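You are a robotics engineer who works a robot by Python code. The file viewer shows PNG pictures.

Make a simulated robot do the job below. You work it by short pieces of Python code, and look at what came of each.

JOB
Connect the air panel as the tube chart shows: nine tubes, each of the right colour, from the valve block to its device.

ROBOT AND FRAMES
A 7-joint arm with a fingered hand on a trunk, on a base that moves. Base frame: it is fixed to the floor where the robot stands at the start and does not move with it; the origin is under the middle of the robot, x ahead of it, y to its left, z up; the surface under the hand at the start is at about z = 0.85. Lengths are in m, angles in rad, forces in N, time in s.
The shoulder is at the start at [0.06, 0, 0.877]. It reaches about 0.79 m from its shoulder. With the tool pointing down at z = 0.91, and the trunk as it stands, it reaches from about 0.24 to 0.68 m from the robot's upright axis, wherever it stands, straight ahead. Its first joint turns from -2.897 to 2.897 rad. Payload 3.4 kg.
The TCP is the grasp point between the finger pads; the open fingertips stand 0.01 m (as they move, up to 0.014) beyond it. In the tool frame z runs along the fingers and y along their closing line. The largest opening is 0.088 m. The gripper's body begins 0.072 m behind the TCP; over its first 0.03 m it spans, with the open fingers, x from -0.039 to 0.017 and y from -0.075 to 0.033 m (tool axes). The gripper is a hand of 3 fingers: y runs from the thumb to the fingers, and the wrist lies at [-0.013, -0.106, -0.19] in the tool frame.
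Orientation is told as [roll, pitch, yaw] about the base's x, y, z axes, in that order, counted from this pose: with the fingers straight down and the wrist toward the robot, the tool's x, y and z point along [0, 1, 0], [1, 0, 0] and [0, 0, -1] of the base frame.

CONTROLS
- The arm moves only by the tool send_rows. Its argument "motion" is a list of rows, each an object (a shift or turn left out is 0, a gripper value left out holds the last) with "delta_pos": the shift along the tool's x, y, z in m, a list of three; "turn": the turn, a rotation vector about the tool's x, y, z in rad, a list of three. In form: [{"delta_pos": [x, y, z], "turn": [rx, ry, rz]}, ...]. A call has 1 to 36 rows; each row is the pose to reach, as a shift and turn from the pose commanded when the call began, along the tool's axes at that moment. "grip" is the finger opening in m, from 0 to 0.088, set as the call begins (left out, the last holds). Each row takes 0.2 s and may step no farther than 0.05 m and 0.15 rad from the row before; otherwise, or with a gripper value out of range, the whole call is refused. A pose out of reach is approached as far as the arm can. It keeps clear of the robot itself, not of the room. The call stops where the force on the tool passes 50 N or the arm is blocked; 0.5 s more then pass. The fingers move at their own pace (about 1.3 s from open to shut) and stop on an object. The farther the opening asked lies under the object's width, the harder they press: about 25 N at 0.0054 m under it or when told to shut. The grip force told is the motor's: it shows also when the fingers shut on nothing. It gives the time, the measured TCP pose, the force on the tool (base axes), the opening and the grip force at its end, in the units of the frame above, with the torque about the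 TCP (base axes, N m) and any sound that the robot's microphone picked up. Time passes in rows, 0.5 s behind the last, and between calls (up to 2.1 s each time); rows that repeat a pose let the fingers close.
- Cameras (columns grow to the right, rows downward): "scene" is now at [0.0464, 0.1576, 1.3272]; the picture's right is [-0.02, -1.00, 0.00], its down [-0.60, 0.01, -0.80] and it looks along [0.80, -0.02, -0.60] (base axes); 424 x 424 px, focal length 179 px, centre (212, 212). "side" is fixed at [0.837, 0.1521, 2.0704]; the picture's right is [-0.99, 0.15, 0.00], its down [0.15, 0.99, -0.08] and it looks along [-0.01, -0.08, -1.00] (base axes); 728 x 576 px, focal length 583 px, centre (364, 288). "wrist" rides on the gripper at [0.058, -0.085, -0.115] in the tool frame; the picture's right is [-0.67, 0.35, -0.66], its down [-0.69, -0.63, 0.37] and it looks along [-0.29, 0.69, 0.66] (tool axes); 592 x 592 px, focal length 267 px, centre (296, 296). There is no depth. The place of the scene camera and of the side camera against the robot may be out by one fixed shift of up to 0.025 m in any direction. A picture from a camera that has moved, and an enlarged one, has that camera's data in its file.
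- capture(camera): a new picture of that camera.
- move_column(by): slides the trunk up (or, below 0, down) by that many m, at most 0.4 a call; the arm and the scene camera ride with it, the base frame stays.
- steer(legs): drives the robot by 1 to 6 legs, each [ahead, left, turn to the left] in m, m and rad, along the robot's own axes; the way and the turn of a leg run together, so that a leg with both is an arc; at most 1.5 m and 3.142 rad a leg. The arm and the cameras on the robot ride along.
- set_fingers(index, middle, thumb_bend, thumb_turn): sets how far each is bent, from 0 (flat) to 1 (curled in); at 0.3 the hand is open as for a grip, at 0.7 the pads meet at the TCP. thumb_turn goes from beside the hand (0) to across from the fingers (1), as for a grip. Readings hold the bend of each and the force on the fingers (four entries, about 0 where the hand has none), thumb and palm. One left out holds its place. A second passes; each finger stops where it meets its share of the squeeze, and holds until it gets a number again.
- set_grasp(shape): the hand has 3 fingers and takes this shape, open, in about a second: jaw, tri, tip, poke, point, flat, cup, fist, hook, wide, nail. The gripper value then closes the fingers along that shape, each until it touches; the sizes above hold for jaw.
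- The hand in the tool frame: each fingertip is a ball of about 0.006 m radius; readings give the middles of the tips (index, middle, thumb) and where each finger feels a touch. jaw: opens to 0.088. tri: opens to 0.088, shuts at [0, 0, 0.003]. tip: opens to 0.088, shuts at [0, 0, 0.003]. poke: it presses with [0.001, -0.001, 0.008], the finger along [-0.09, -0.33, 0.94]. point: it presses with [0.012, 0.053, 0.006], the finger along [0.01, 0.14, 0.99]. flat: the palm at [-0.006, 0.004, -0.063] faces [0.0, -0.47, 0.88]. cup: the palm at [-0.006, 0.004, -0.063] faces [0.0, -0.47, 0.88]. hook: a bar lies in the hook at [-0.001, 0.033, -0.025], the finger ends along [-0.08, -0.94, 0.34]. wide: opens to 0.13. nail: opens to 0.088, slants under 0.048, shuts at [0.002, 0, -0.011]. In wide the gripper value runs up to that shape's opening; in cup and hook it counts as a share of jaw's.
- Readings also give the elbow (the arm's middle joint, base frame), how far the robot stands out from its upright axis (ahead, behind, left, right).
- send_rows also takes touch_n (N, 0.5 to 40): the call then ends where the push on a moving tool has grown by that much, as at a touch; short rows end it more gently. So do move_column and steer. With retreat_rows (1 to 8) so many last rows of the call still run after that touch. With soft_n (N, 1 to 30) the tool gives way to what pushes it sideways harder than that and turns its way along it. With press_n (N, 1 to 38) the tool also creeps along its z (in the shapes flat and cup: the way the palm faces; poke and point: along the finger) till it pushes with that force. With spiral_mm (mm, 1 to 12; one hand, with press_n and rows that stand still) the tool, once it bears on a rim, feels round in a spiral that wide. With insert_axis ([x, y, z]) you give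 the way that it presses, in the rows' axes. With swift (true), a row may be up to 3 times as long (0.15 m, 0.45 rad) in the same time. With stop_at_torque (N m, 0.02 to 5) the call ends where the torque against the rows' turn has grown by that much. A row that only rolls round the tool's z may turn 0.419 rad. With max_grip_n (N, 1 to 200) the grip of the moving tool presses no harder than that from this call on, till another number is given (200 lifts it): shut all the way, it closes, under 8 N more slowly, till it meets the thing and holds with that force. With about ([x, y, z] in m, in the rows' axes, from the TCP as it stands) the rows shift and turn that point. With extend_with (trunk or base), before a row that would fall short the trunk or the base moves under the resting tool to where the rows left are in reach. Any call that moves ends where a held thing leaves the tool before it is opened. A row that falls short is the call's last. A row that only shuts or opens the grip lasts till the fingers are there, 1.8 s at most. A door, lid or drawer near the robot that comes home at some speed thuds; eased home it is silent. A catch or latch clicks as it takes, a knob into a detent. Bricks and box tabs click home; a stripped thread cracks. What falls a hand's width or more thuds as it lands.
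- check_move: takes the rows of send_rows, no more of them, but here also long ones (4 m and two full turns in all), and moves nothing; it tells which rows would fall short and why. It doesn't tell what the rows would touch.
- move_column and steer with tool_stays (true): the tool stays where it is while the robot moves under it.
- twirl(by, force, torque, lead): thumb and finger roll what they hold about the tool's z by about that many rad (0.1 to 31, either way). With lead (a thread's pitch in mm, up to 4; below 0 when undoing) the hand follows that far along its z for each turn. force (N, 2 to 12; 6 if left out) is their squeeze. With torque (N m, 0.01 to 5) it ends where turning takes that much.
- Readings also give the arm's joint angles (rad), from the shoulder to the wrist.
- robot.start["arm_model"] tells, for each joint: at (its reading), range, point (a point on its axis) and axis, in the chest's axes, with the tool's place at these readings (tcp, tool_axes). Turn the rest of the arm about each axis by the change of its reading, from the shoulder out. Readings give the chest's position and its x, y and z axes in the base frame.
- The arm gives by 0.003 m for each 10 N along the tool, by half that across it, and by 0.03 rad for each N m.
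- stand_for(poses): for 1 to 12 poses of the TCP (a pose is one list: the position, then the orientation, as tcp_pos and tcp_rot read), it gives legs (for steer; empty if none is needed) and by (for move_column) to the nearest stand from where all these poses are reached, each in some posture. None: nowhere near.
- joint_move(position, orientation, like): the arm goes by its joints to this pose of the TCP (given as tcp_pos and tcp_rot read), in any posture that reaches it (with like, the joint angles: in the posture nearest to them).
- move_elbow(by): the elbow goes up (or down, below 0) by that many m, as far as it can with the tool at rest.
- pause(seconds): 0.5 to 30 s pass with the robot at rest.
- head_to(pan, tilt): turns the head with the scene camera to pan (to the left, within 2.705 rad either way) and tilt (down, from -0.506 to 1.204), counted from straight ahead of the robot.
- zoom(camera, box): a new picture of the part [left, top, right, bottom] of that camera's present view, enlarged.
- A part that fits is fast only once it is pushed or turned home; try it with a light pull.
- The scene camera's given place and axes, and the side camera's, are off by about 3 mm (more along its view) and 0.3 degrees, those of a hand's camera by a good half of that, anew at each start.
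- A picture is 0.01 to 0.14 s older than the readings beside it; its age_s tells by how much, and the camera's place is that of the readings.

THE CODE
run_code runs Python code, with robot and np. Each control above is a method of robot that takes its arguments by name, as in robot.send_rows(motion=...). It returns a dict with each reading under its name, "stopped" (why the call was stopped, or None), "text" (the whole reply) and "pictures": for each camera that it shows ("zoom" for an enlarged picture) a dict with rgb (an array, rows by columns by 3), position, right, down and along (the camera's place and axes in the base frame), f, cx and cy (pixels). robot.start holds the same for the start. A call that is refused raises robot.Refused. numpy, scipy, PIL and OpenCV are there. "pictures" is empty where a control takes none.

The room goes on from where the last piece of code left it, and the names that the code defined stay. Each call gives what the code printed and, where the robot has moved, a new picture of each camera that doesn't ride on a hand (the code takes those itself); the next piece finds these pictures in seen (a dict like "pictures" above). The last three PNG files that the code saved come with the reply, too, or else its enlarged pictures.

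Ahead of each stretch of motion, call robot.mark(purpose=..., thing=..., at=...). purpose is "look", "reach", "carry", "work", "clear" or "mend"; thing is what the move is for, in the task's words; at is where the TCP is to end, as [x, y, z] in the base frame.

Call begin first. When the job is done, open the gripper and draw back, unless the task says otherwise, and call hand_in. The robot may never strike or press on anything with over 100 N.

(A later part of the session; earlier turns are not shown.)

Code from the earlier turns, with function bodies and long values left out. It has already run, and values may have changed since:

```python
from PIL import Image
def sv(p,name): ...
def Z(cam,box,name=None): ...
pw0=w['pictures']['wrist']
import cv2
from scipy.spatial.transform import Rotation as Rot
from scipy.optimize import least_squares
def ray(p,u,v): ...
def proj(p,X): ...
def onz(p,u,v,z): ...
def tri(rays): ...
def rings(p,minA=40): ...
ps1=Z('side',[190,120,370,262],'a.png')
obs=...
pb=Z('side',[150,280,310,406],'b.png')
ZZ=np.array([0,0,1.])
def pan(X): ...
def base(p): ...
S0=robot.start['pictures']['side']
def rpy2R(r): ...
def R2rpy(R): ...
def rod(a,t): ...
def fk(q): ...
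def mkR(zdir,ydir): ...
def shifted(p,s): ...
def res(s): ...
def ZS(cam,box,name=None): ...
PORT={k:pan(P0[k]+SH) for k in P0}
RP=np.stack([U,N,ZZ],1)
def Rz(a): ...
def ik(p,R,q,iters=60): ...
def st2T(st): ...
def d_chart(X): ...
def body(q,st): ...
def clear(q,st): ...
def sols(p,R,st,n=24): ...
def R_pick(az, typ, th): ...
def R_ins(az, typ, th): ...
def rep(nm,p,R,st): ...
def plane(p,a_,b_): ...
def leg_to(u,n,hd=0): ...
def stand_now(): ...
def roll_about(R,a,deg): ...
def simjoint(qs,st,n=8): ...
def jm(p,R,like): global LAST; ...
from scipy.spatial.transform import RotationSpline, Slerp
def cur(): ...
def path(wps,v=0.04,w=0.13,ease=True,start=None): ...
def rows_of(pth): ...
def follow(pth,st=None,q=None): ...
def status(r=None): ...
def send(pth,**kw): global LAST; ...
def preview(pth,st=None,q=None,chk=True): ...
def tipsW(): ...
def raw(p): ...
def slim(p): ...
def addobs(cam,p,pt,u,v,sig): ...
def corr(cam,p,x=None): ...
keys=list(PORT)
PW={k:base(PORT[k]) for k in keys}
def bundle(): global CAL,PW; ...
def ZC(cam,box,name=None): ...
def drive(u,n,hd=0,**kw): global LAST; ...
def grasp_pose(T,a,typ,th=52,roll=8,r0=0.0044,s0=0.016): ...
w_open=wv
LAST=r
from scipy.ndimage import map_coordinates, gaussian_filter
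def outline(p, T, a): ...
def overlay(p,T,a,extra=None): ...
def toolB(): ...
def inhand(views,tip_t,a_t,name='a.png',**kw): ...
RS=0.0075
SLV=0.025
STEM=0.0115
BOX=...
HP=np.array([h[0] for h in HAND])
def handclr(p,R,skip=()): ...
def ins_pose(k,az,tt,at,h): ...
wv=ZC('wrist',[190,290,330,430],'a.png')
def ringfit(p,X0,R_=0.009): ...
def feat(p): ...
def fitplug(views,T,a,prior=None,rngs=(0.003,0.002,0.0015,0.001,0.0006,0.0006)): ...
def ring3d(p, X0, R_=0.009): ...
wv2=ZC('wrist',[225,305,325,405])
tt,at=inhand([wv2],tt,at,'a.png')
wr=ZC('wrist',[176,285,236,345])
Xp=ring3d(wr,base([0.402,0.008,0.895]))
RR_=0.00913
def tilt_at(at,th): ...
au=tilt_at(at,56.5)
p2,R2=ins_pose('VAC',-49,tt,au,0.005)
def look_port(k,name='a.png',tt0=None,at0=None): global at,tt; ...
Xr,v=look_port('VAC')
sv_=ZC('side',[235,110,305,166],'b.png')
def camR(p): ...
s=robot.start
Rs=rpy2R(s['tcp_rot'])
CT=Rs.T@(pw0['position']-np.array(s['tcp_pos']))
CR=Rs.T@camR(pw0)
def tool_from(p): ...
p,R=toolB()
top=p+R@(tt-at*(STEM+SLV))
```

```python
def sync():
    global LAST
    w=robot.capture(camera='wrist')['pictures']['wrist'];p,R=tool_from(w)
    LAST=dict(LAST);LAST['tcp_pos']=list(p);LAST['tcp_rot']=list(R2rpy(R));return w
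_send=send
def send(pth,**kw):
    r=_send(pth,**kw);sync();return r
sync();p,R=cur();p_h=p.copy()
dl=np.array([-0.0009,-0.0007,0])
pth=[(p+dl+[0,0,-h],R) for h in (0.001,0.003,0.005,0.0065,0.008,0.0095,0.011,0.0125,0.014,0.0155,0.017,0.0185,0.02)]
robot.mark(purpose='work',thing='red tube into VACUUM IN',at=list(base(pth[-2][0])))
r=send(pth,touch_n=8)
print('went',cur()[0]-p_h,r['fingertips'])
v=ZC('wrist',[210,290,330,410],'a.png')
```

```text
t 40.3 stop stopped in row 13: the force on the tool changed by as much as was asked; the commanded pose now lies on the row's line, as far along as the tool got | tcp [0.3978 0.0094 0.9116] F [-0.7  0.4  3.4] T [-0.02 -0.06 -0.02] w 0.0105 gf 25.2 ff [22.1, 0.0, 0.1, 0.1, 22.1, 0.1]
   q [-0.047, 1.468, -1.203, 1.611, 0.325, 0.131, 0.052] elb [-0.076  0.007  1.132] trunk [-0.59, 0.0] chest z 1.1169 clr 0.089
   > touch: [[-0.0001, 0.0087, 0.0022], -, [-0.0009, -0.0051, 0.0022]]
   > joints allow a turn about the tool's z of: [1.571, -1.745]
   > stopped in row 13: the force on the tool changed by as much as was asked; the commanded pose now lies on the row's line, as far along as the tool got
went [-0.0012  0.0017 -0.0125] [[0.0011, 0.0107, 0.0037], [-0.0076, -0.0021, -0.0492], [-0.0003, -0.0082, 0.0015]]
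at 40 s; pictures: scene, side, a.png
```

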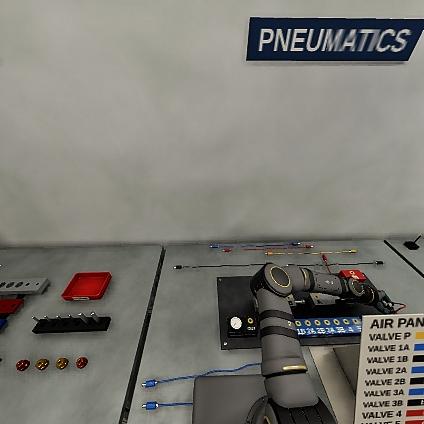

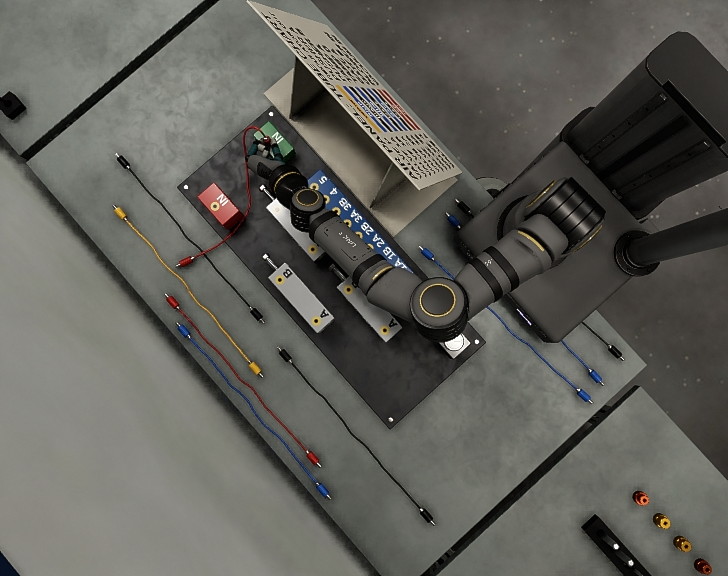

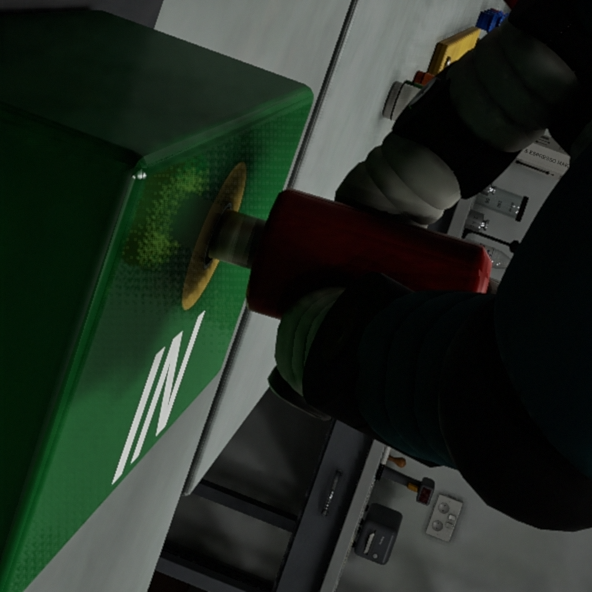

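```python
p,R=cur()
pth=[(p+[0,0,-h],R) for h in np.arange(0.0015,0.0151,0.0015)]
r=send(pth,touch_n=17)
print('went',cur()[0]-p_h,r['fingertips'])
v=ZC('wrist',[210,290,330,410]);Image.fromarray((255*(v['rgb']/255.)**0.55).astype(np.uint8)).save('a.png')
```

```text
t 42.9 stop None | tcp [0.397  0.0099 0.9033] F [-1.6  0.2 16.6] T [ 0.08 -0.14 -0.03] w 0.0109 gf 24.7 ff [22.7, 0.1, 0.0, 0.1, 25.0, 0.0]
   q [-0.047, 1.508, -1.203, 1.6, 0.339, 0.126, 0.077] elb [-0.074  0.01   1.119] trunk [-0.59, 0.0] chest z 1.1171 clr 0.084
   > touch: [[0.0002, 0.0095, 0.0031], -, [-0.0041, -0.006, 0.0009]]
   > joints allow a turn about the tool's z of: [1.396, -1.745]
   > heard: snap
went [-0.002   0.001  -0.0216] [[0.0003, 0.0112, 0.0029], [-0.0076, -0.0021, -0.0492], [-0.0042, -0.0095, 0.0013]]
at 43 s; pictures: scene, side, a.png
```

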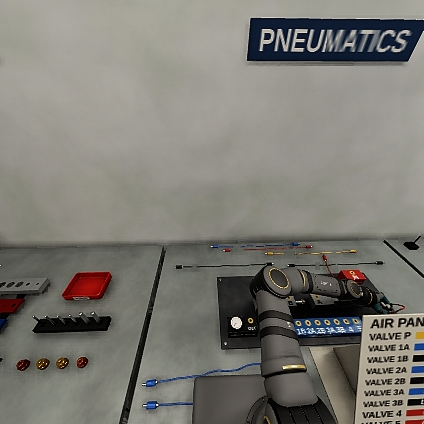

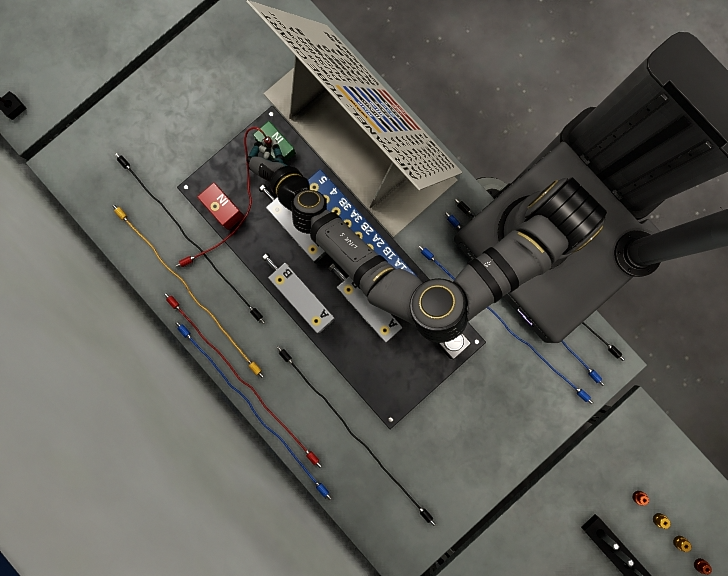

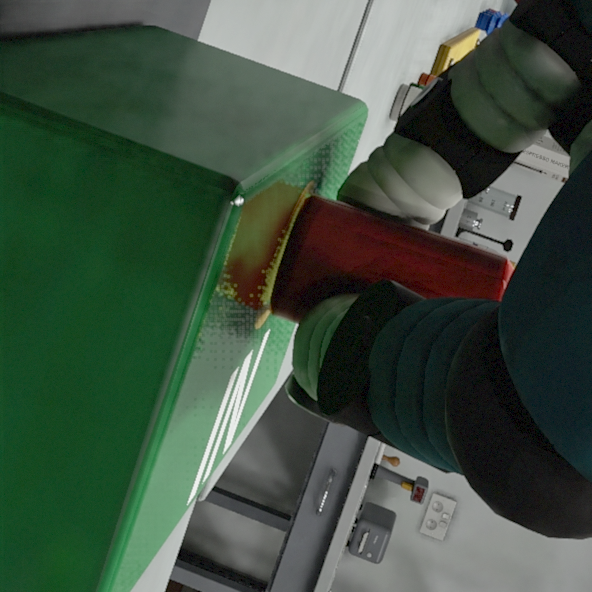

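```python
p,R=cur()
r=send([(p+[0,0,h],R) for h in (0.004,0.008,0.011,0.013,0.013,0.013)])
print('went',cur()[0]-p_h,r['fingertips'])
v=ZC('wrist',[210,290,330,410]);Image.fromarray((255*(v['rgb']/255.)**0.55).astype(np.uint8)).save('a.png')
sv_=ZC('side',[150,225,250,305],'b.png')
```

```text
t 44.6 stop None | tcp [0.3989 0.0072 0.9078] F [-2.   0.4 -7.7] T [-0.01  0.03 -0.01] w 0.0108 gf 25.0 ff [22.6, 0.0, 0.0, 0.0, 23.3, 0.0]
   q [-0.044, 1.473, -1.197, 1.613, 0.325, 0.126, 0.058] elb [-0.072  0.009  1.13 ] trunk [-0.59, 0.0] chest z 1.1165 clr 0.086
   > mean force: [-0.21, 1.96, -7.2]
   > touch: [[0.0007, 0.0072, 0.0032], -, [-0.0003, -0.0073, 0.002]]
   > joints allow a turn about the tool's z of: [1.571, -1.745]
went [ 0.0007  0.0001 -0.0172] [[0.0005, 0.0102, 0.0029], [-0.0076, -0.0021, -0.0492], [-0.0003, -0.0099, 0.0026]]
at 45 s; pictures: scene, side, a.png, b.png
```

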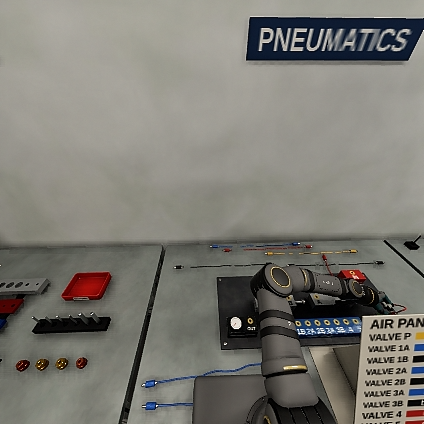

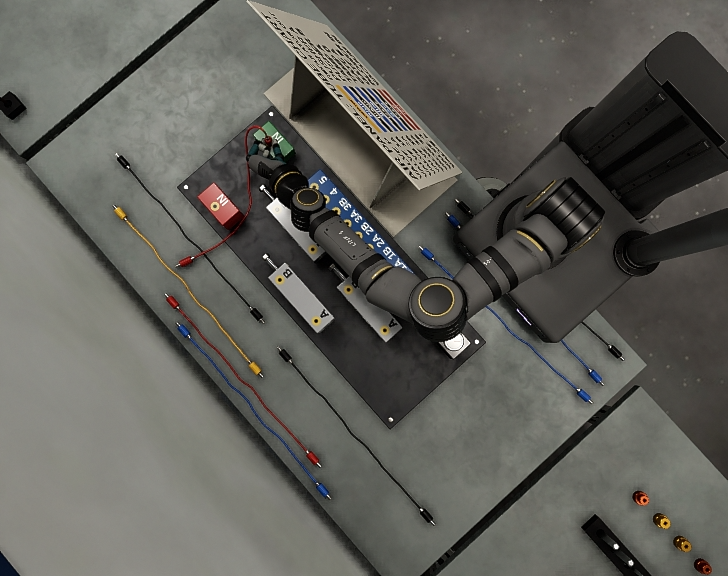

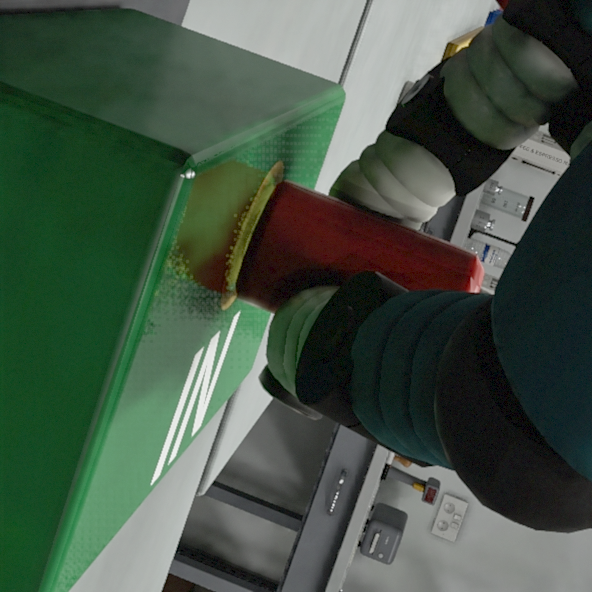

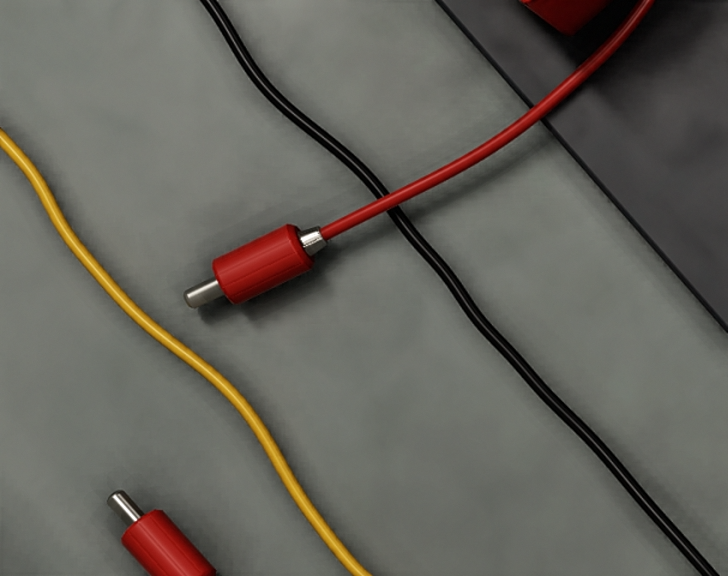

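```python
addobs('side',ps1,base([0.399,0.0077,0.894]),324.73,97.37,0.0006)
addobs('side',pb,base([-0.0246,0.3103,0.8575]),672,526,0.0006)
addobs('wrist',wr['raw'],'VAC',*proj(wr,Xp),0.003)
PW['VAC']=base([0.399,0.0077,0.894])
s=bundle()
for k in keys: print(k,PORT[k],end='; ')
def RC(p): 
    q=corr(p['cam'],p['raw']);q.update(rgb=p['rgb'],raw=p['raw'],cam=p['cam']);return q
ZP=0.8575
def lying(p,t,f,z=ZP):
    T=pan(onz(p,*t,z));F=pan(onz(p,*f,z));a=(T-F)/np.linalg.norm(T-F)
    def prior(Tn,an): return [(Tn[2]-z)/0.0005]*9+[an[2]/0.02]*9
    Tn,an=fitplug([p],base(T),RP@a,prior,rngs=(0.0012,0.0008,0.0006));Tp,ap=pan(Tn),RP.T@an
    print('clicks',T,'len %.4f'%np.linalg.norm(T-F),'az %.1f'%np.degrees(np.arctan2(a[1],a[0])),'| fit',Tp,'az %.1f'%np.degrees(np.arctan2(ap[1],ap[0])))
    ap[2]=0;Tp[2]=z;return Tp,ap/np.linalg.norm(ap)
print()
T,a=lying(RC(sv_),(187,300),(322,234))
PLUGGED=['VAC']
def gp(T,a,typ,th): return grasp_pose(T,a,typ,th=th,roll=-0.5,r0=0.003,s0=0.014)
for typ in 'BA':
  for th in (45,50,55,60):
    pg_,Rg,tip_t,a_t=gp(T,a,typ,th);S=sols(pg_,Rg,stand_now(),8)
    print(typ,th,pg_,handclr(pg_,Rg),len(S),S[0].round(2) if S else '', np.linalg.norm(pg_+Rg@HP[13]-[-0.099,-0.253,1.117]))
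```

```text
cost 8.502634812638721 165 cal [10.5 -9.9  5.4 -0.8  0.4  0.9 -4.7  1.   0.6 -0.4 -0.5  0.3  3.3  0.6  2.2  0.2  0.5  0.5 -0.3  0.3  1.3]
REG [-0.0997  0.0109  0.9035]; P [-0.0008  0.0004  0.893 ]; 1A [0.0331 0.0004 0.893 ]; 1B [0.0671 0.0003 0.893 ]; 2A [0.1011 0.0003 0.893 ]; 2B [0.135  0.0002 0.893 ]; 3A [0.169  0.0002 0.893 ]; 3B [0.2028 0.0001 0.893 ]; 4 [0.2368 0.0001 0.893 ]; 5 [ 0.2707 -0.      0.893 ]; TA [-0.0446  0.0884  0.8993]; TB [0.0653 0.0882 0.8993]; PA [0.0603 0.1781 0.9143]; PB [0.1702 0.1779 0.9143]; GA [0.1748 0.088  0.8993]; GB [0.2849 0.0879 0.8993]; BL [0.3693 0.1774 0.915 ]; VAC [0.399  0.0078 0.8955]; 
clicks [0.3465 0.3257 0.8575] len 0.0435 az 74.7 | fit [0.3456 0.3258 0.8575] az 75.9
B 45 [0.3394 0.301  0.8605] (0.0279, 'table', 3) 8 [ 0.4   1.38 -0.41  0.86 -0.94  0.23  2.62] 0.5494829120852512
B 50 [0.3394 0.301  0.8605] (0.0284, 'table', 3) 6 [ 0.56  1.37 -0.03  0.76  2.   -0.42 -0.71] 0.557291794191176
B 55 [0.3394 0.301  0.8605] (0.0288, 'table', 3) 6 [ 0.31  1.56 -0.89  0.61  0.38  0.47  1.65] 0.5666057513391151
B 60 [0.3394 0.301  0.8605] (0.0292, 'table', 3) 0  0.5772829497843145
A 45 [0.3393 0.301  0.8605] (-0.019, 'blower', 14) 0  0.6617264185939931
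A 50 [0.3393 0.301  0.8605] (-0.016, 'blower', 14) 0  0.6702557985132465
A 55 [0.3393 0.301  0.8605] (-0.0052, 'blower', 14) 0  0.6799340341862413
A 60 [0.3393 0.301  0.8605] (0.0052, 'blower', 14) 0  0.6906408386793407
at 45 s; pictures: none, as the robot has not moved
```

```python
pg_,Rg,tip_t,a_t=gp(T,a,'B',46)
p,R=cur()
def release_rows(back=0.035,up=0.03):
    p,R=cur();p0=p+[0,0,-0.002]
    return [(p0,R),(p0,R),(p0,R)],(p0,R),p0-R[:,2]*back+[0,0,up]
rel,st0,pb_=release_rows()
sl=Slerp([0,1],Rot.from_matrix([R,Rg]))
pth=rel+path([(pb_,R),([0.335,0.13,1.0],sl(0.45).as_matrix()),(pg_+[-0.005,-0.03,0.07],sl(0.95).as_matrix()),(pg_+[0,0,0.012],Rg)],v=0.03,start=st0)
print(min(handclr(*x,skip=('plugVAC','vac')) for x in pth[3:]));f=preview(pth)
print(np.array([x[0] for x in f[::3]]).round(2))
```

```text
(0.0144, 'gate', 14)
23 rows; ok True min clr 0.083 end q [ 0.14  1.6  -1.15  0.87  1.07  0.29  1.29] max dq 0.12
every row is in reach
fingertips at the last pose, as now bent (base frame): [[1.2, -0.067, 0.872], [1.157, -0.069, 0.904], [1.191, -0.049, 0.871]]
[[-0.04  1.48 -1.2   1.61  0.32  0.12  0.06]
 [-0.06  1.44 -1.21  1.63  0.31  0.14  0.04]
 [-0.14  1.25 -1.25  1.64  0.34  0.29  0.06]
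 [-0.16  1.13 -1.25  1.58  0.47  0.4   0.21]
 [-0.11  1.09 -1.22  1.49  0.63  0.44  0.4 ]
 [-0.03  1.15 -1.14  1.35  0.8   0.42  0.63]
 [ 0.04  1.28 -1.06  1.21  0.99  0.32  0.9 ]
 [ 0.13  1.55 -1.12  0.92  1.07  0.28  1.23]]
at 45 s; pictures: scene, side
```

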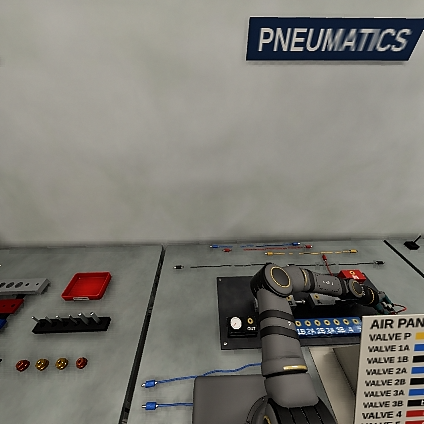

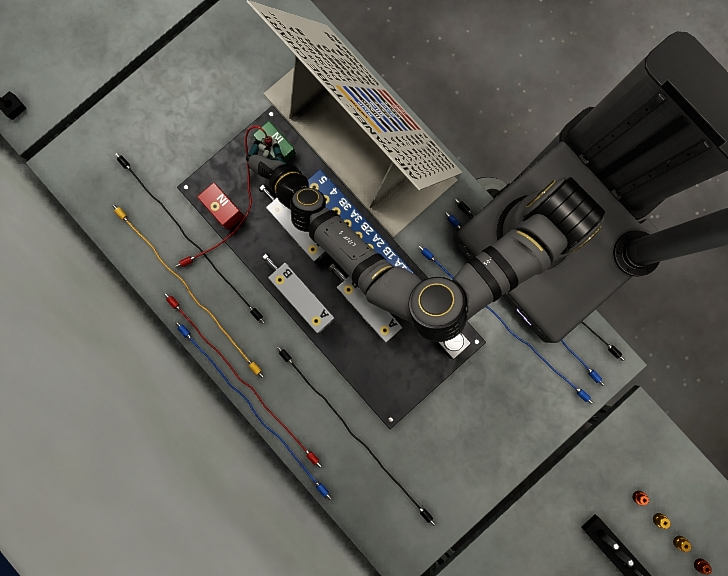

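```python
robot.mark(purpose='clear',thing='red tube at VACUUM IN',at=list(base(pb_)))
r=send(rel+path([(pb_+[0,0,0.01],R)],v=0.022,start=st0),grip=0.032)
sv_=ZC('side',[150,225,250,305],'a.png')
ZC('side',[190,100,330,212],'b.png');
```

```text
t 46.8 stop None | tcp [0.3796 0.0302 0.9666] F [ 0.6 -0.6  1.1] T [0.01 0.03 0.03] w 0.0325 gf 0.0 ff [0.0, 0.0, 0.0, 0.0, 0.1, 0.0]
   q [-0.131, 1.333, -1.257, 1.651, 0.272, 0.223, 0.002] elb [-0.095  0.003  1.167] trunk [-0.59, 0.0] chest z 1.1166 clr 0.092
   > joints allow a turn about the tool's z of: [1.571, -1.745]
at 47 s; pictures: scene, side, a.png, b.png
```

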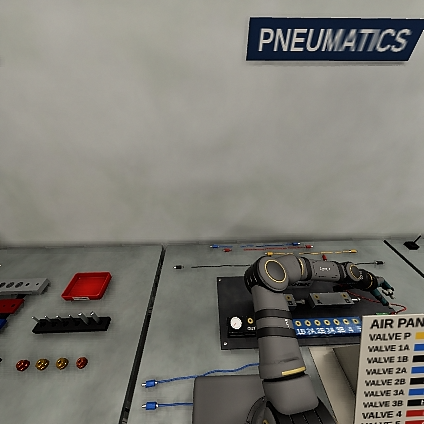

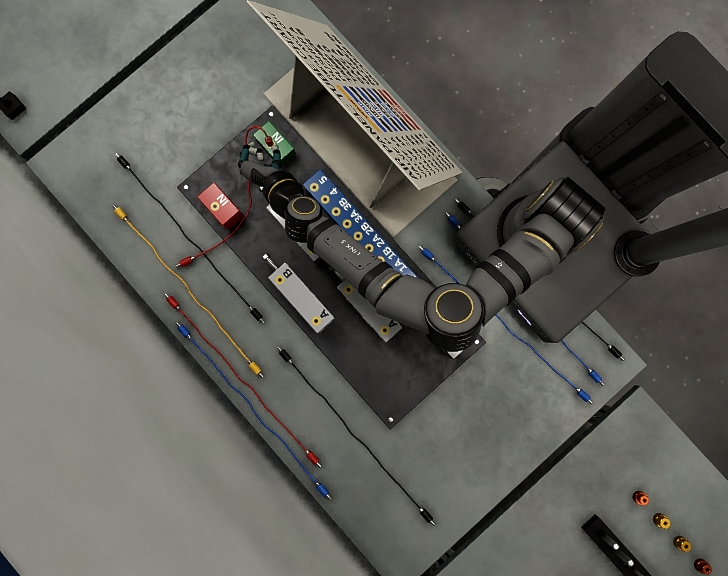

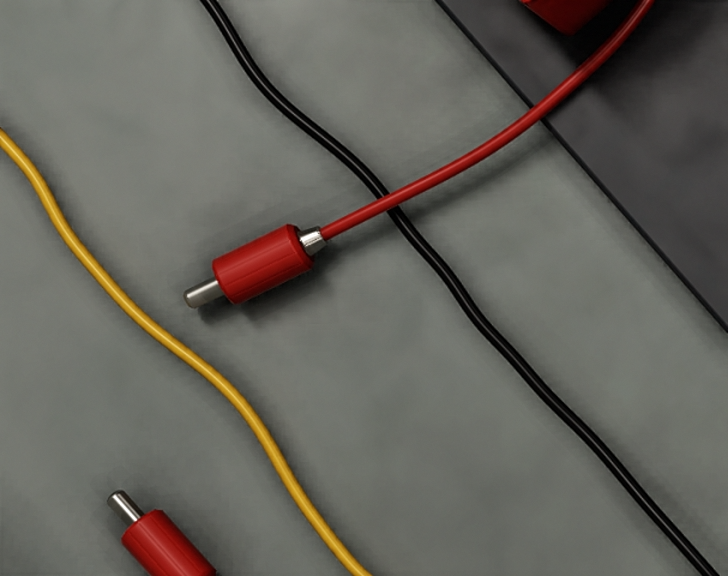

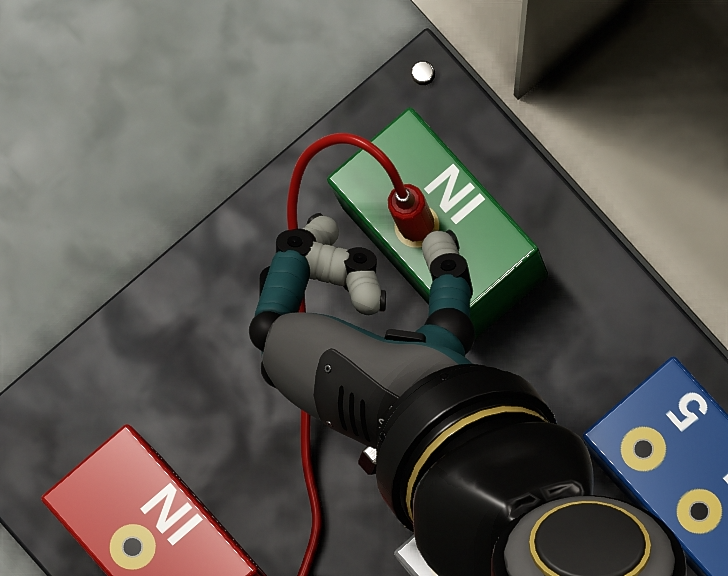

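```python
p,R=cur();sl=Slerp([0,1],Rot.from_matrix([R,Rg]))
pth=path([([0.34,0.14,1.0],sl(0.45).as_matrix()),(pg_+[-0.005,-0.025,0.06],sl(0.95).as_matrix()),(pg_+[0,0,0.012],Rg)],v=0.032)
f=preview(pth,chk=False)
robot.mark(purpose='reach',thing='red tube, free end',at=list(base(pg_)))
r=send(pth)
def look_lying(T,a,name='a.png',z=ZP):
    v=ZC('wrist',[205,275,345,415])
    def prior(Tn,an): return [(Tn[2]-z)/0.001]*25+[an[2]/0.03]*9
    Tn,an=fitplug([v],base(T),RP@a,prior);Image.fromarray(overlay(v,Tn,an)).save(name)
    Tp,ap=pan(Tn),RP.T@an;print('wrist fit',Tp,'d',Tp-T,'az %.1f'%np.degrees(np.arctan2(ap[1],ap[0])),ap);return Tp,ap
Tw,aw=look_lying(T,a)
```

```text
18 rows; ok True min clr 0.083 end q [ 0.15  1.59 -1.14  0.87  1.06  0.29  1.3 ] max dq 0.13
t 50.8 stop None | tcp [0.3392 0.3011 0.8697] F [-0.5  0.1 -0.3] T [0.02 0.01 0.02] w 0.0326 gf 0.0 ff [0.1, 0.0, 0.1, 0.0, 0.0, 0.0]
   q [0.161, 1.597, -1.127, 0.846, 1.012, 0.284, 1.33] elb [-0.022 -0.006  1.096] trunk [-0.59, 0.0] chest z 1.1166 clr 0.081
   > joints allow a turn about the tool's z of: [0.349, -0.175]
wrist fit [0.3464 0.3259 0.8575] d [ 0.0008  0.0002 -0.    ] az 75.3 [0.2545 0.967  0.005 ]
at 51 s; pictures: scene, side, a.png
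```

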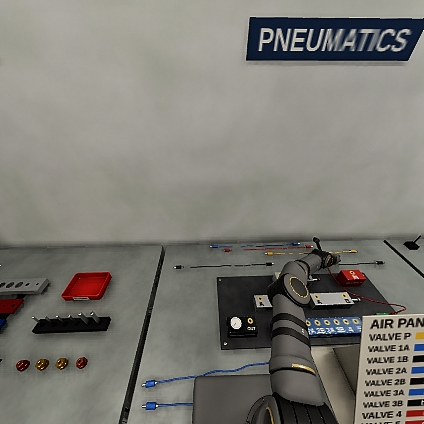

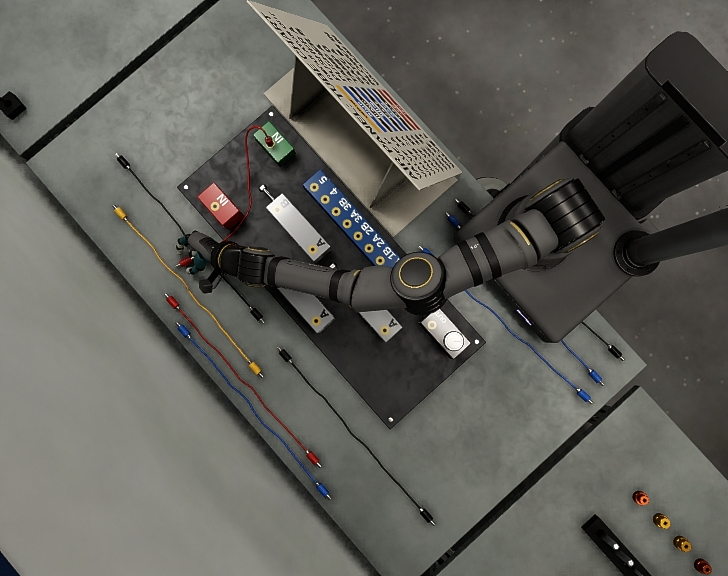

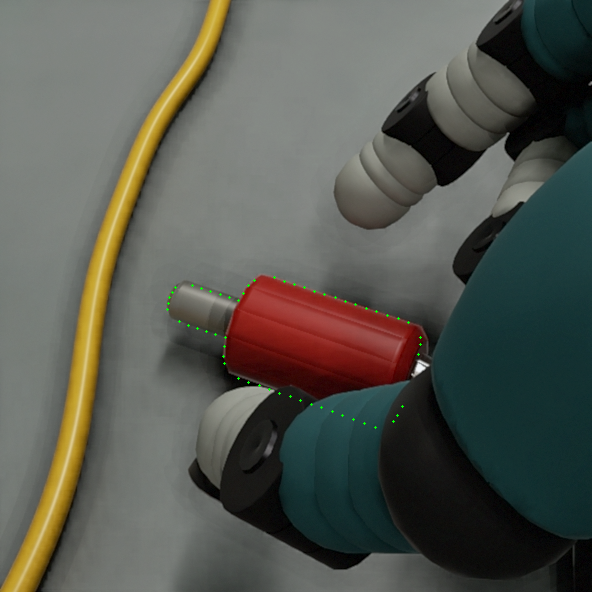

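```python
def grab(pg_,Rg,extra=0.002):
    p,R=cur();h0=p[2]-pg_[2];hs=[h for h in (0.012,0.008,0.0045) if h<h0-0.002]+[0.002,0.0005,-0.001,-extra-0.0005]
    r=send([(pg_+[0,0,h],Rg) for h in hs],touch_n=1.8)
    print('tips z',[round(t[2],4) for t in tipsW()[[0,2]]])
def close():
    p,R=cur();r=send([(p,R)]*5,grip=0.0);print(r['fingertips']);return r
pg_,Rg,tip_t,a_t=gp((T+Tw)/2,a,'B',46)
grab(pg_,Rg)
if max(tipsW()[[0,2]][:,2])<0.8600:
    close()
    v=ZC('wrist',[225,305,325,405]);tt,at=inhand([v],tip_t,a_t)
```

```text
t 52.2 stop None | tcp [0.3409 0.3011 0.8595] F [ 0.3  0.3 -0.9] T [-0.01  0.02  0.01] w 0.0326 gf 0.1 ff [0.0, 0.0, 0.1, 0.0, 0.0, 0.0]
   q [0.169, 1.627, -1.133, 0.824, 1.014, 0.271, 1.358] elb [-0.019 -0.005  1.091] trunk [-0.59, 0.0] chest z 1.1166 clr 0.080
   > joints allow a turn about the tool's z of: [0.349, -0.175]
tips z [np.float64(0.8569), np.float64(0.8583)]
t 54.7 stop None | tcp [0.3409 0.3011 0.8596] F [ 0.5  0.  -0.3] T [-0.    0.04  0.01] w 0.0095 gf 11.4 ff [11.0, 0.0, 0.0, 0.0, 11.1, 0.1]
   q [0.169, 1.627, -1.133, 0.822, 1.014, 0.271, 1.358] elb [-0.019 -0.005  1.091] trunk [-0.59, 0.0] chest z 1.1166 clr 0.080
   > mean force: [-0.13, 0.1, 0.07]
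   > touch: [[0.0006, 0.0054, 0.0029], -, [-0.0002, -0.0095, 0.0016]]
   > joints allow a turn about the tool's z of: [0.349, -0.175]
[[0.0012, 0.0084, 0.0031], [-0.0078, -0.0037, -0.0489], [-0.0003, -0.0127, 0.0023]]
tip_t [ 0.0175 -0.0037  0.0174] a_t [ 0.7129 -0.0705  0.6977] theta 45.6 tip(panel) [0.3412 0.3264 0.8594] axis [ 0.171   0.9853 -0.0011]
at 55 s; pictures: scene, side, a.png
```

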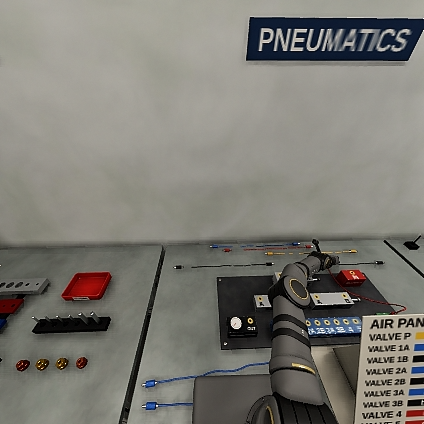

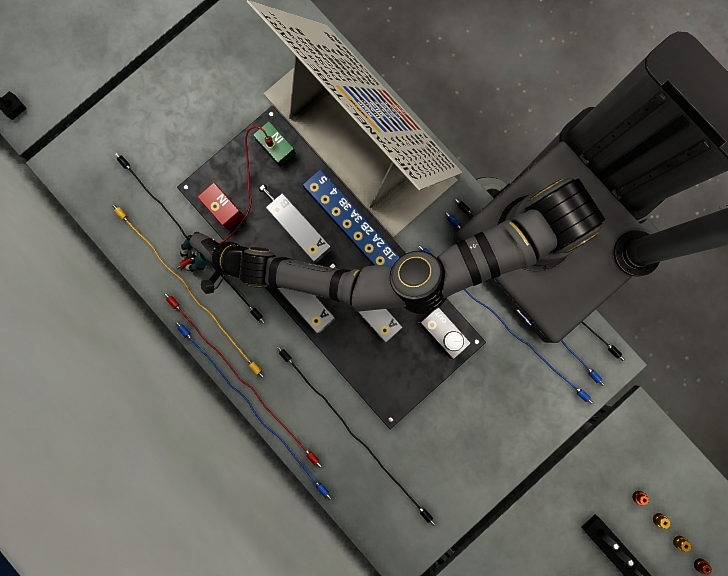

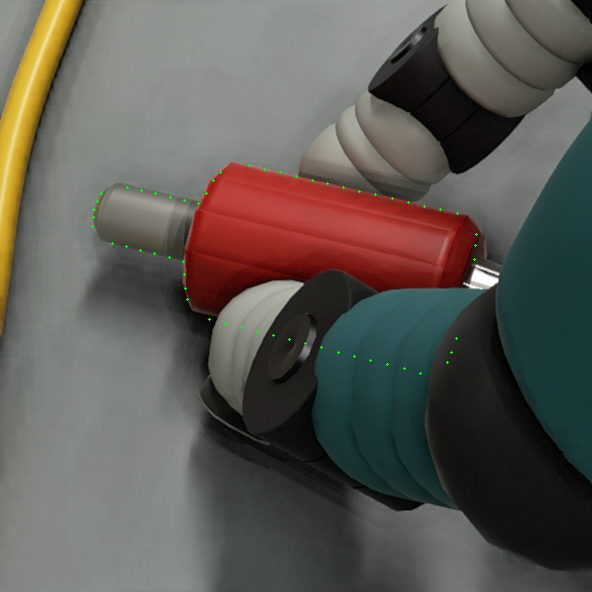

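```python
def carry_path(k,az,vias,h=0.012,v=0.03,th_add=0):
    au=tilt_at(at,np.degrees(np.arctan2(abs(at[0]),at[2]))+th_add)
    p2,R2=ins_pose(k,az,tt,au,h);p,R=cur();sl=Slerp([0,1],Rot.from_matrix([R,R2]))
    wps=[(np.array(x[:3]),sl(x[3]).as_matrix()) for x in vias]+[(p2+[0,0,0.03],R2),(p2,R2)]
    pth=path(wps,v=v);p1,R1=ins_pose(k,az,tt,au,-0.016)
    f=follow(pth+[(p1,R1)])
    print(k,az,len(pth),'rows ok',all(x[1] for x in f),'chart %.3f'%min(x[2] for x in f),'hand',min(handclr(*x) for x in pth[1:]),'seat',handclr(p1,R1,skip=[b for b in BOX if BOX[b][0]<PORT[k][0]<BOX[b][1] and BOX[b][2]<PORT[k][1]<BOX[b][3] and b not in('plate','table')]),'q',f[-1][0].round(2),'maxdq %.2f'%np.abs(np.diff([x[0] for x in f],axis=0)).max())
    return pth
p,R=cur()
for az in (-40,-50,-60):
    pth=carry_path('5',az,[(*(p+[0,-0.008,0.03]),0.03),(0.34,0.19,1.01,0.45),(0.32,0.05,1.03,0.9)])
```

```text
5 -40 20 rows ok True chart 0.036 hand (0.0352, 'valve', 0) seat (0.0172, 'gate', 4) q [-0.36  1.09 -1.07  2.19  0.35 -0.22 -0.05] maxdq 0.15
5 -50 19 rows ok True chart 0.063 hand (0.0352, 'valve', 0) seat (0.0187, 'gate', 4) q [-0.43  1.24 -1.14  2.08  0.38  0.03  0.12] maxdq 0.14
5 -60 19 rows ok True chart 0.083 hand (0.0352, 'valve', 0) seat (0.0212, 'gate', 4) q [-0.43  1.34 -1.19  1.96  0.37  0.28  0.27] maxdq 0.12
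at 55 s; pictures: none, as the robot has not moved
```

```python
def boxof(k): return [b for b in BOX if BOX[b][0]<PORT[k][0]<BOX[b][1] and BOX[b][2]<PORT[k][1]<BOX[b][3] and b not in('plate','table')]
pth=carry_path('5',-54,[(*(p+[0,-0.008,0.03]),0.03),(0.34,0.19,1.01,0.45),(0.32,0.05,1.03,0.9)])
robot.mark(purpose='carry',thing='red tube to VALVE 5',at=list(base(pth[-1][0])))
r=send(pth)
Xr,v=look_port('5');print(LAST['fingertips'])
sv_=ZC('side',[220,110,360,222],'b.png')
```

```text
5 -54 19 rows ok True chart 0.073 hand (0.0352, 'valve', 0) seat (0.0196, 'gate', 4) q [-0.43  1.28 -1.17  2.04  0.38  0.13  0.19] maxdq 0.13
t 59.1 stop None | tcp [0.2716 0.0012 0.9311] F [-0.3 -0.5 -0.3] T [ 0.03 -0.01  0.  ] w 0.0087 gf 11.3 ff [10.7, 0.1, 0.0, 0.0, 10.7, 0.0]
   q [-0.454, 1.227, -1.225, 2.046, 0.391, 0.176, 0.11] elb [-0.177 -0.017  1.195] trunk [-0.59, 0.0] chest z 1.12 clr 0.082
   > touch: [[0.0021, 0.0046, 0.0039], -, [0.0013, -0.0103, 0.0014]]
   > joints allow a turn about the tool's z of: [2.618, -3.142]
tip_t [ 0.0196 -0.0046  0.0164] a_t [ 0.7399 -0.0908  0.6666] theta 48.0 tip(panel) [0.2673 0.001  0.9057] axis [-0.0441  0.0221 -0.9988]
ring [0.2702 0.0004 0.8923] model [ 0.2707 -0.      0.893 ] ring-tip [ 0.0029 -0.0006 -0.0134]
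[[0.0024, 0.0077, 0.0046], [-0.0061, -0.0017, -0.0495], [0.0014, -0.013, 0.0018]]
at 59 s; pictures: scene, side, a.png, b.png
```

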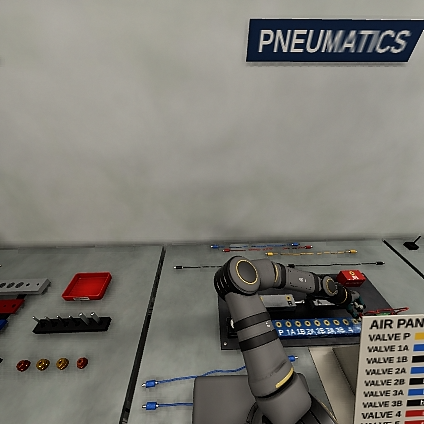

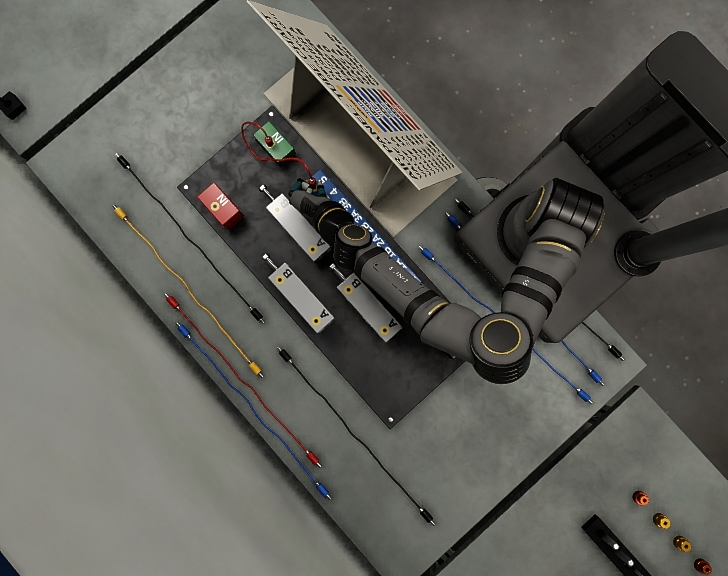

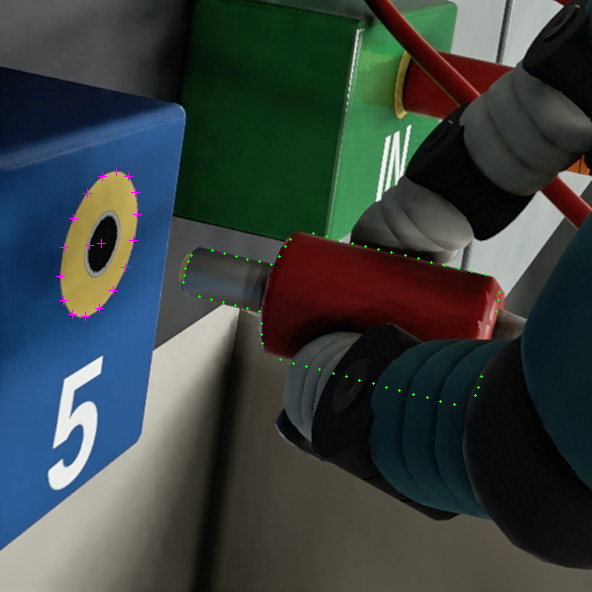

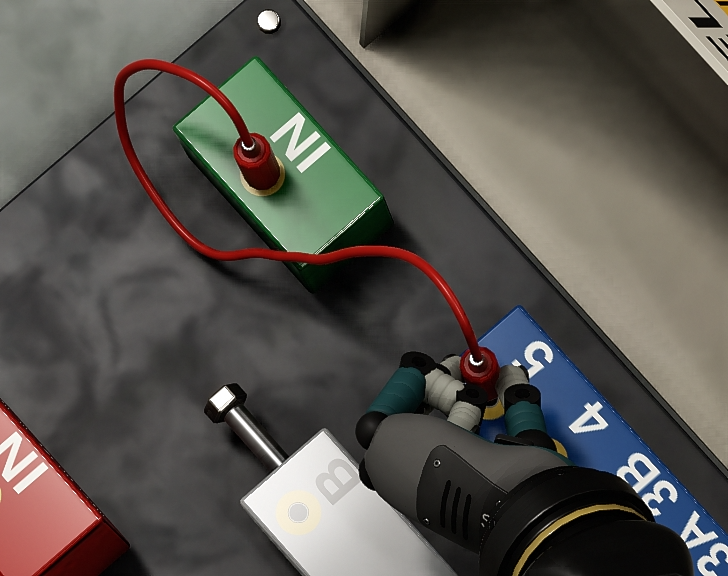

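```python
SIDEPORT={k:(o[0][0],o[0][1],o[0][2]) for k,o in obs.items()};SIDEPORT['VAC']=(ps1,324.73,97.37)
def side_check(k,name='b.png'):
    p,R=toolB();T=p+R@tt;a=R@at;c=proj(corr('side',S0),T-a*0.025)
    v=ZC('side',[int(c[0])-30,int(c[1])-24,int(c[0])+30,int(c[1])+24])
    # shift the plug's outline in the picture's plane, to fit sleeve rim and ferrule
    q,u_,v_=SIDEPORT[k];Xp=onz(corr('side',q),u_,v_,PORT[k][2])
    im=np.ascontiguousarray((255*(v['rgb']/255.)**0.65).astype(np.uint8))
    ph=np.linspace(0,2*np.pi,24,endpoint=False);e1=np.cross(a,[1,0,0]);e1/=np.linalg.norm(e1);e2=np.cross(a,e1);E=np.outer(np.cos(ph),e1)+np.outer(np.sin(ph),e2)
    lab=feat(v);C=T-a*(STEM+SLV-0.0012);ctr=proj(v,C);P=proj(v,C+RS*E);ax=proj(v,T)-ctr;ax/=np.linalg.norm(ax)
    Nn=P-ctr;Nn/=np.linalg.norm(Nn,axis=1)[:,None];keep=Nn@ax<0.2;best=(-1,0,0)
    P2=proj(v,T-a*(STEM+SLV)+0.0034*E)
    def samp(Q): return np.stack([map_coordinates(lab[...,i],[Q[:,1]-.5,Q[:,0]-.5],order=1,mode='nearest') for i in range(3)],-1)
    for dx in np.arange(-20,20.1,1):
        for dy in np.arange(-20,20.1,1):
            Q=P[keep]+[dx,dy];sc=np.minimum(np.linalg.norm(samp(Q+2*Nn[keep])-samp(Q-2*Nn[keep]),axis=1),25).mean()
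            if sc>best[0]: best=(sc,dx,dy)
    for x in P+best[1:]: cv2.circle(im,(int(x[0]),int(x[1])),1,(0,255,0),-1)
    for x in P2+best[1:]: cv2.circle(im,(int(x[0]),int(x[1])),1,(255,0,255),-1)
    Image.fromarray(im[100:480,170:560]).save(name)
    Cs=onz(v,*(ctr+best[1:]),C[2]);off=RP.T@(Xp-(Cs+T-C));print('side: port-tip',off[:2],'side-hand',(RP.T@(Cs-C))[:2]);return off
off=side_check('5')
```

```text
side: port-tip [ 0.0013 -0.0002] side-hand [ 0.0021 -0.0007]
at 59 s; pictures: b.png
```

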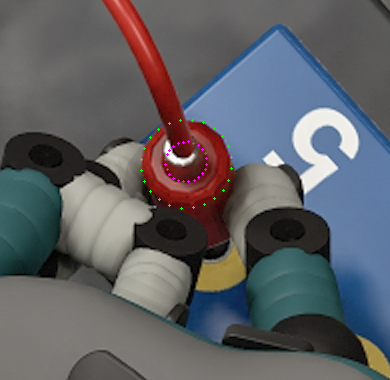

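```python
def bright(p,name,g=0.6): Image.fromarray((255*(p['rgb']/255.)**g).astype(np.uint8)).save(name)
def enter(k,off,ztop,depth=0.0045):
    global INS
    p,R=cur();T=p+R@tt;a=R@at;ax=np.cross(a,-ZZ);Rn=Rot.from_rotvec(ax*0.85).as_matrix()@R
    h0=T[2]-ztop;X=np.array([T[0]+off[0],T[1]+off[1],ztop]);INS=(k,X,Rn)
    hs=[h for h in (0.016,0.012,0.008,0.005) if h<h0-0.002]+[0.003,0.0015,0.0,-0.0015,-0.003,-depth]
    pth=[(X+[0,0,h]-Rn@tt,Rn) for h in hs]
    if h0<0.009: pth=[((p+pth[0][0])/2,Slerp([0,1],Rot.from_matrix([R,Rn]))(0.6).as_matrix())]+pth
    r=send(pth,touch_n=5)
    p,R=cur();dp=ztop-(p+R@tt)[2];F=RP.T@np.array(r['contact_force']);print('depth %.4f'%dp)
    return r['stopped'] is None and F[2]<3.0 or dp>0.0035
def seat():
    k,X,Rn=INS;p,R=cur();dp=X[2]-(p+R@tt)[2];D=0.0115-dp+0.0088
    r=send([(p+[0,0,-h],R) for h in np.linspace(0,D,9)[1:]],touch_n=19)
    p,R=cur();print('depth %.4f'%(X[2]-(p+R@tt)[2]),r['fingertips']);return 'snap' in r['text'] or 'click' in r['text']
def pull():
    k,X,Rn=INS;p,R=cur();F=(RP.T@np.array(LAST['contact_force']))[2];D=max(0.004,0.0005*(F+6))
    r=send([(p+[0,0,h*D],R) for h in (0.35,0.7,1,1,1)])
    p,R=cur();print('depth %.4f'%(X[2]-(p+R@tt)[2]));return (RP.T@np.array(r['contact_force']))[2]
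def insert(k,off,ztop,thing):
    p,R=cur();robot.mark(purpose='work',thing=thing,at=list(base(p+[off[0],off[1],ztop-0.0115-(p+R@tt)[2]])))
    if enter(k,off,ztop):
        if seat():
            if pull()<-2.5: PLUGGED.append(k);print('SEATED',k)
    bright(ZC('wrist',[210,290,330,410]),'a.png')
insert('5',[0.002,-0.0004],0.8923,'red tube into VALVE 5')
```

```text
t 61.6 stop None | tcp [0.2726 0.0011 0.9143] F [-0.6 -0.9  4.1] T [-0.02  0.05  0.  ] w 0.0084 gf 25.2 ff [19.5, 0.0, 0.1, 0.1, 21.3, 0.0]
   q [-0.464, 1.332, -1.203, 2.025, 0.419, 0.171, 0.164] elb [-0.181 -0.012  1.169] trunk [-0.59, 0.0] chest z 1.1201 clr 0.080
   > touch: [[0.0006, 0.0048, 0.0031], -, [0.001, -0.0094, 0.0019]]
   > joints allow a turn about the tool's z of: [2.443, -3.491]
depth 0.0033
at 62 s; pictures: scene, side, a.png
```

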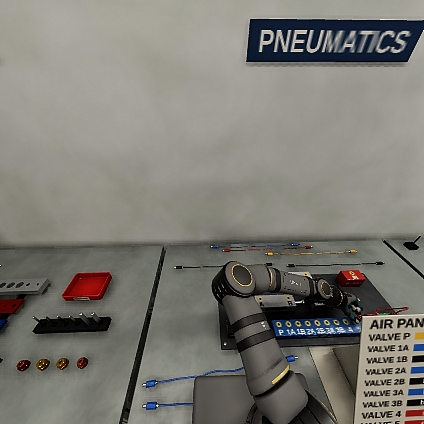

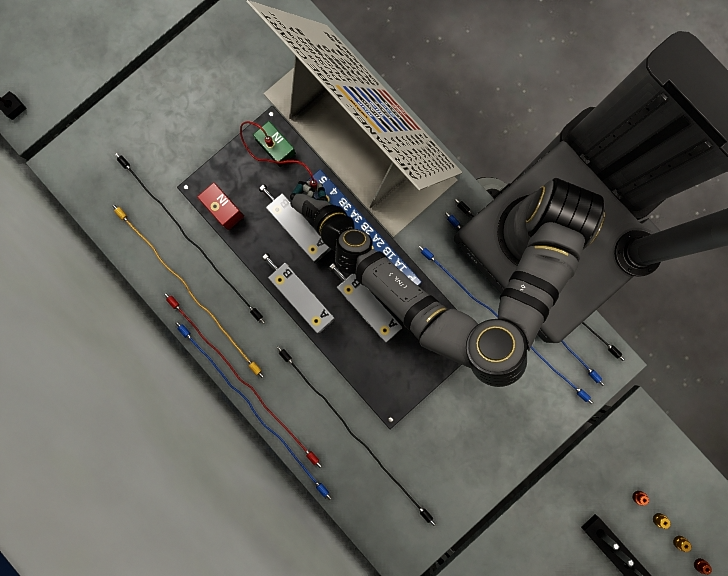

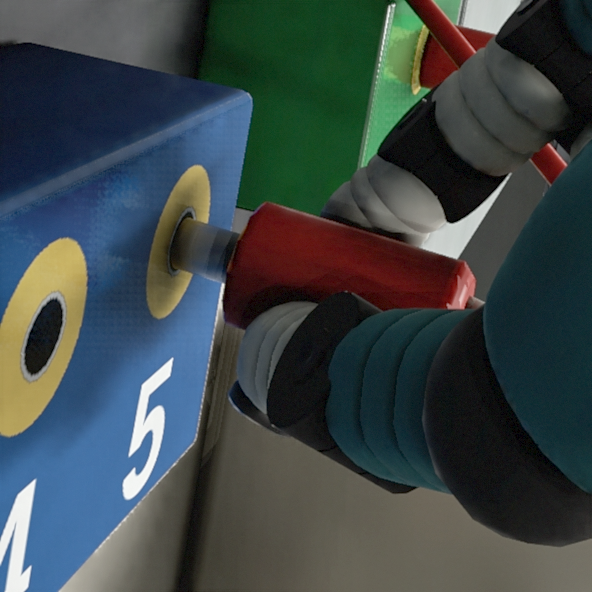

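```python
if seat():
    if pull()<-2.5: PLUGGED.append('5');print('SEATED')
bright(ZC('wrist',[210,290,330,410]),'a.png')
```

```text
t 63.7 stop None | tcp [0.2712 0.0019 0.9017] F [-4.   0.3 18.1] T [-0.03 -0.04 -0.02] w 0.0074 gf 25.0 ff [24.9, 0.0, 0.1, 0.1, 26.9, 0.1]
   q [-0.459, 1.37, -1.183, 2.011, 0.433, 0.166, 0.188] elb [-0.178 -0.009  1.16 ] trunk [-0.59, 0.0] chest z 1.1203 clr 0.076
   > touch: [[0.0007, 0.0059, 0.0033], -, [-0.0012, -0.0086, 0.0025]]
   > joints allow a turn about the tool's z of: [2.443, -3.142]
   > heard: snap
depth 0.0145 [[0.0007, 0.0086, 0.0032], [-0.0061, -0.0017, -0.0495], [-0.0014, -0.0116, 0.0019]]
t 64.9 stop None | tcp [0.2722 0.0021 0.906 ] F [-1.9  0.8 -7. ] T [0.02 0.05 0.04] w 0.0071 gf 24.7 ff [23.7, 0.0, 0.1, 0.0, 24.6, 0.0]
   q [-0.461, 1.349, -1.189, 2.021, 0.424, 0.164, 0.176] elb [-0.179 -0.007  1.163] trunk [-0.59, 0.0] chest z 1.1188 clr 0.077
   > mean force: [0.56, 1.86, -5.14]
   > touch: [[0.0012, 0.005, 0.0036], -, [0.0008, -0.0091, 0.0027]]
   > joints allow a turn about the tool's z of: [2.443, -3.491]
depth 0.0099
SEATED
at 65 s; pictures: scene, side, a.png
```

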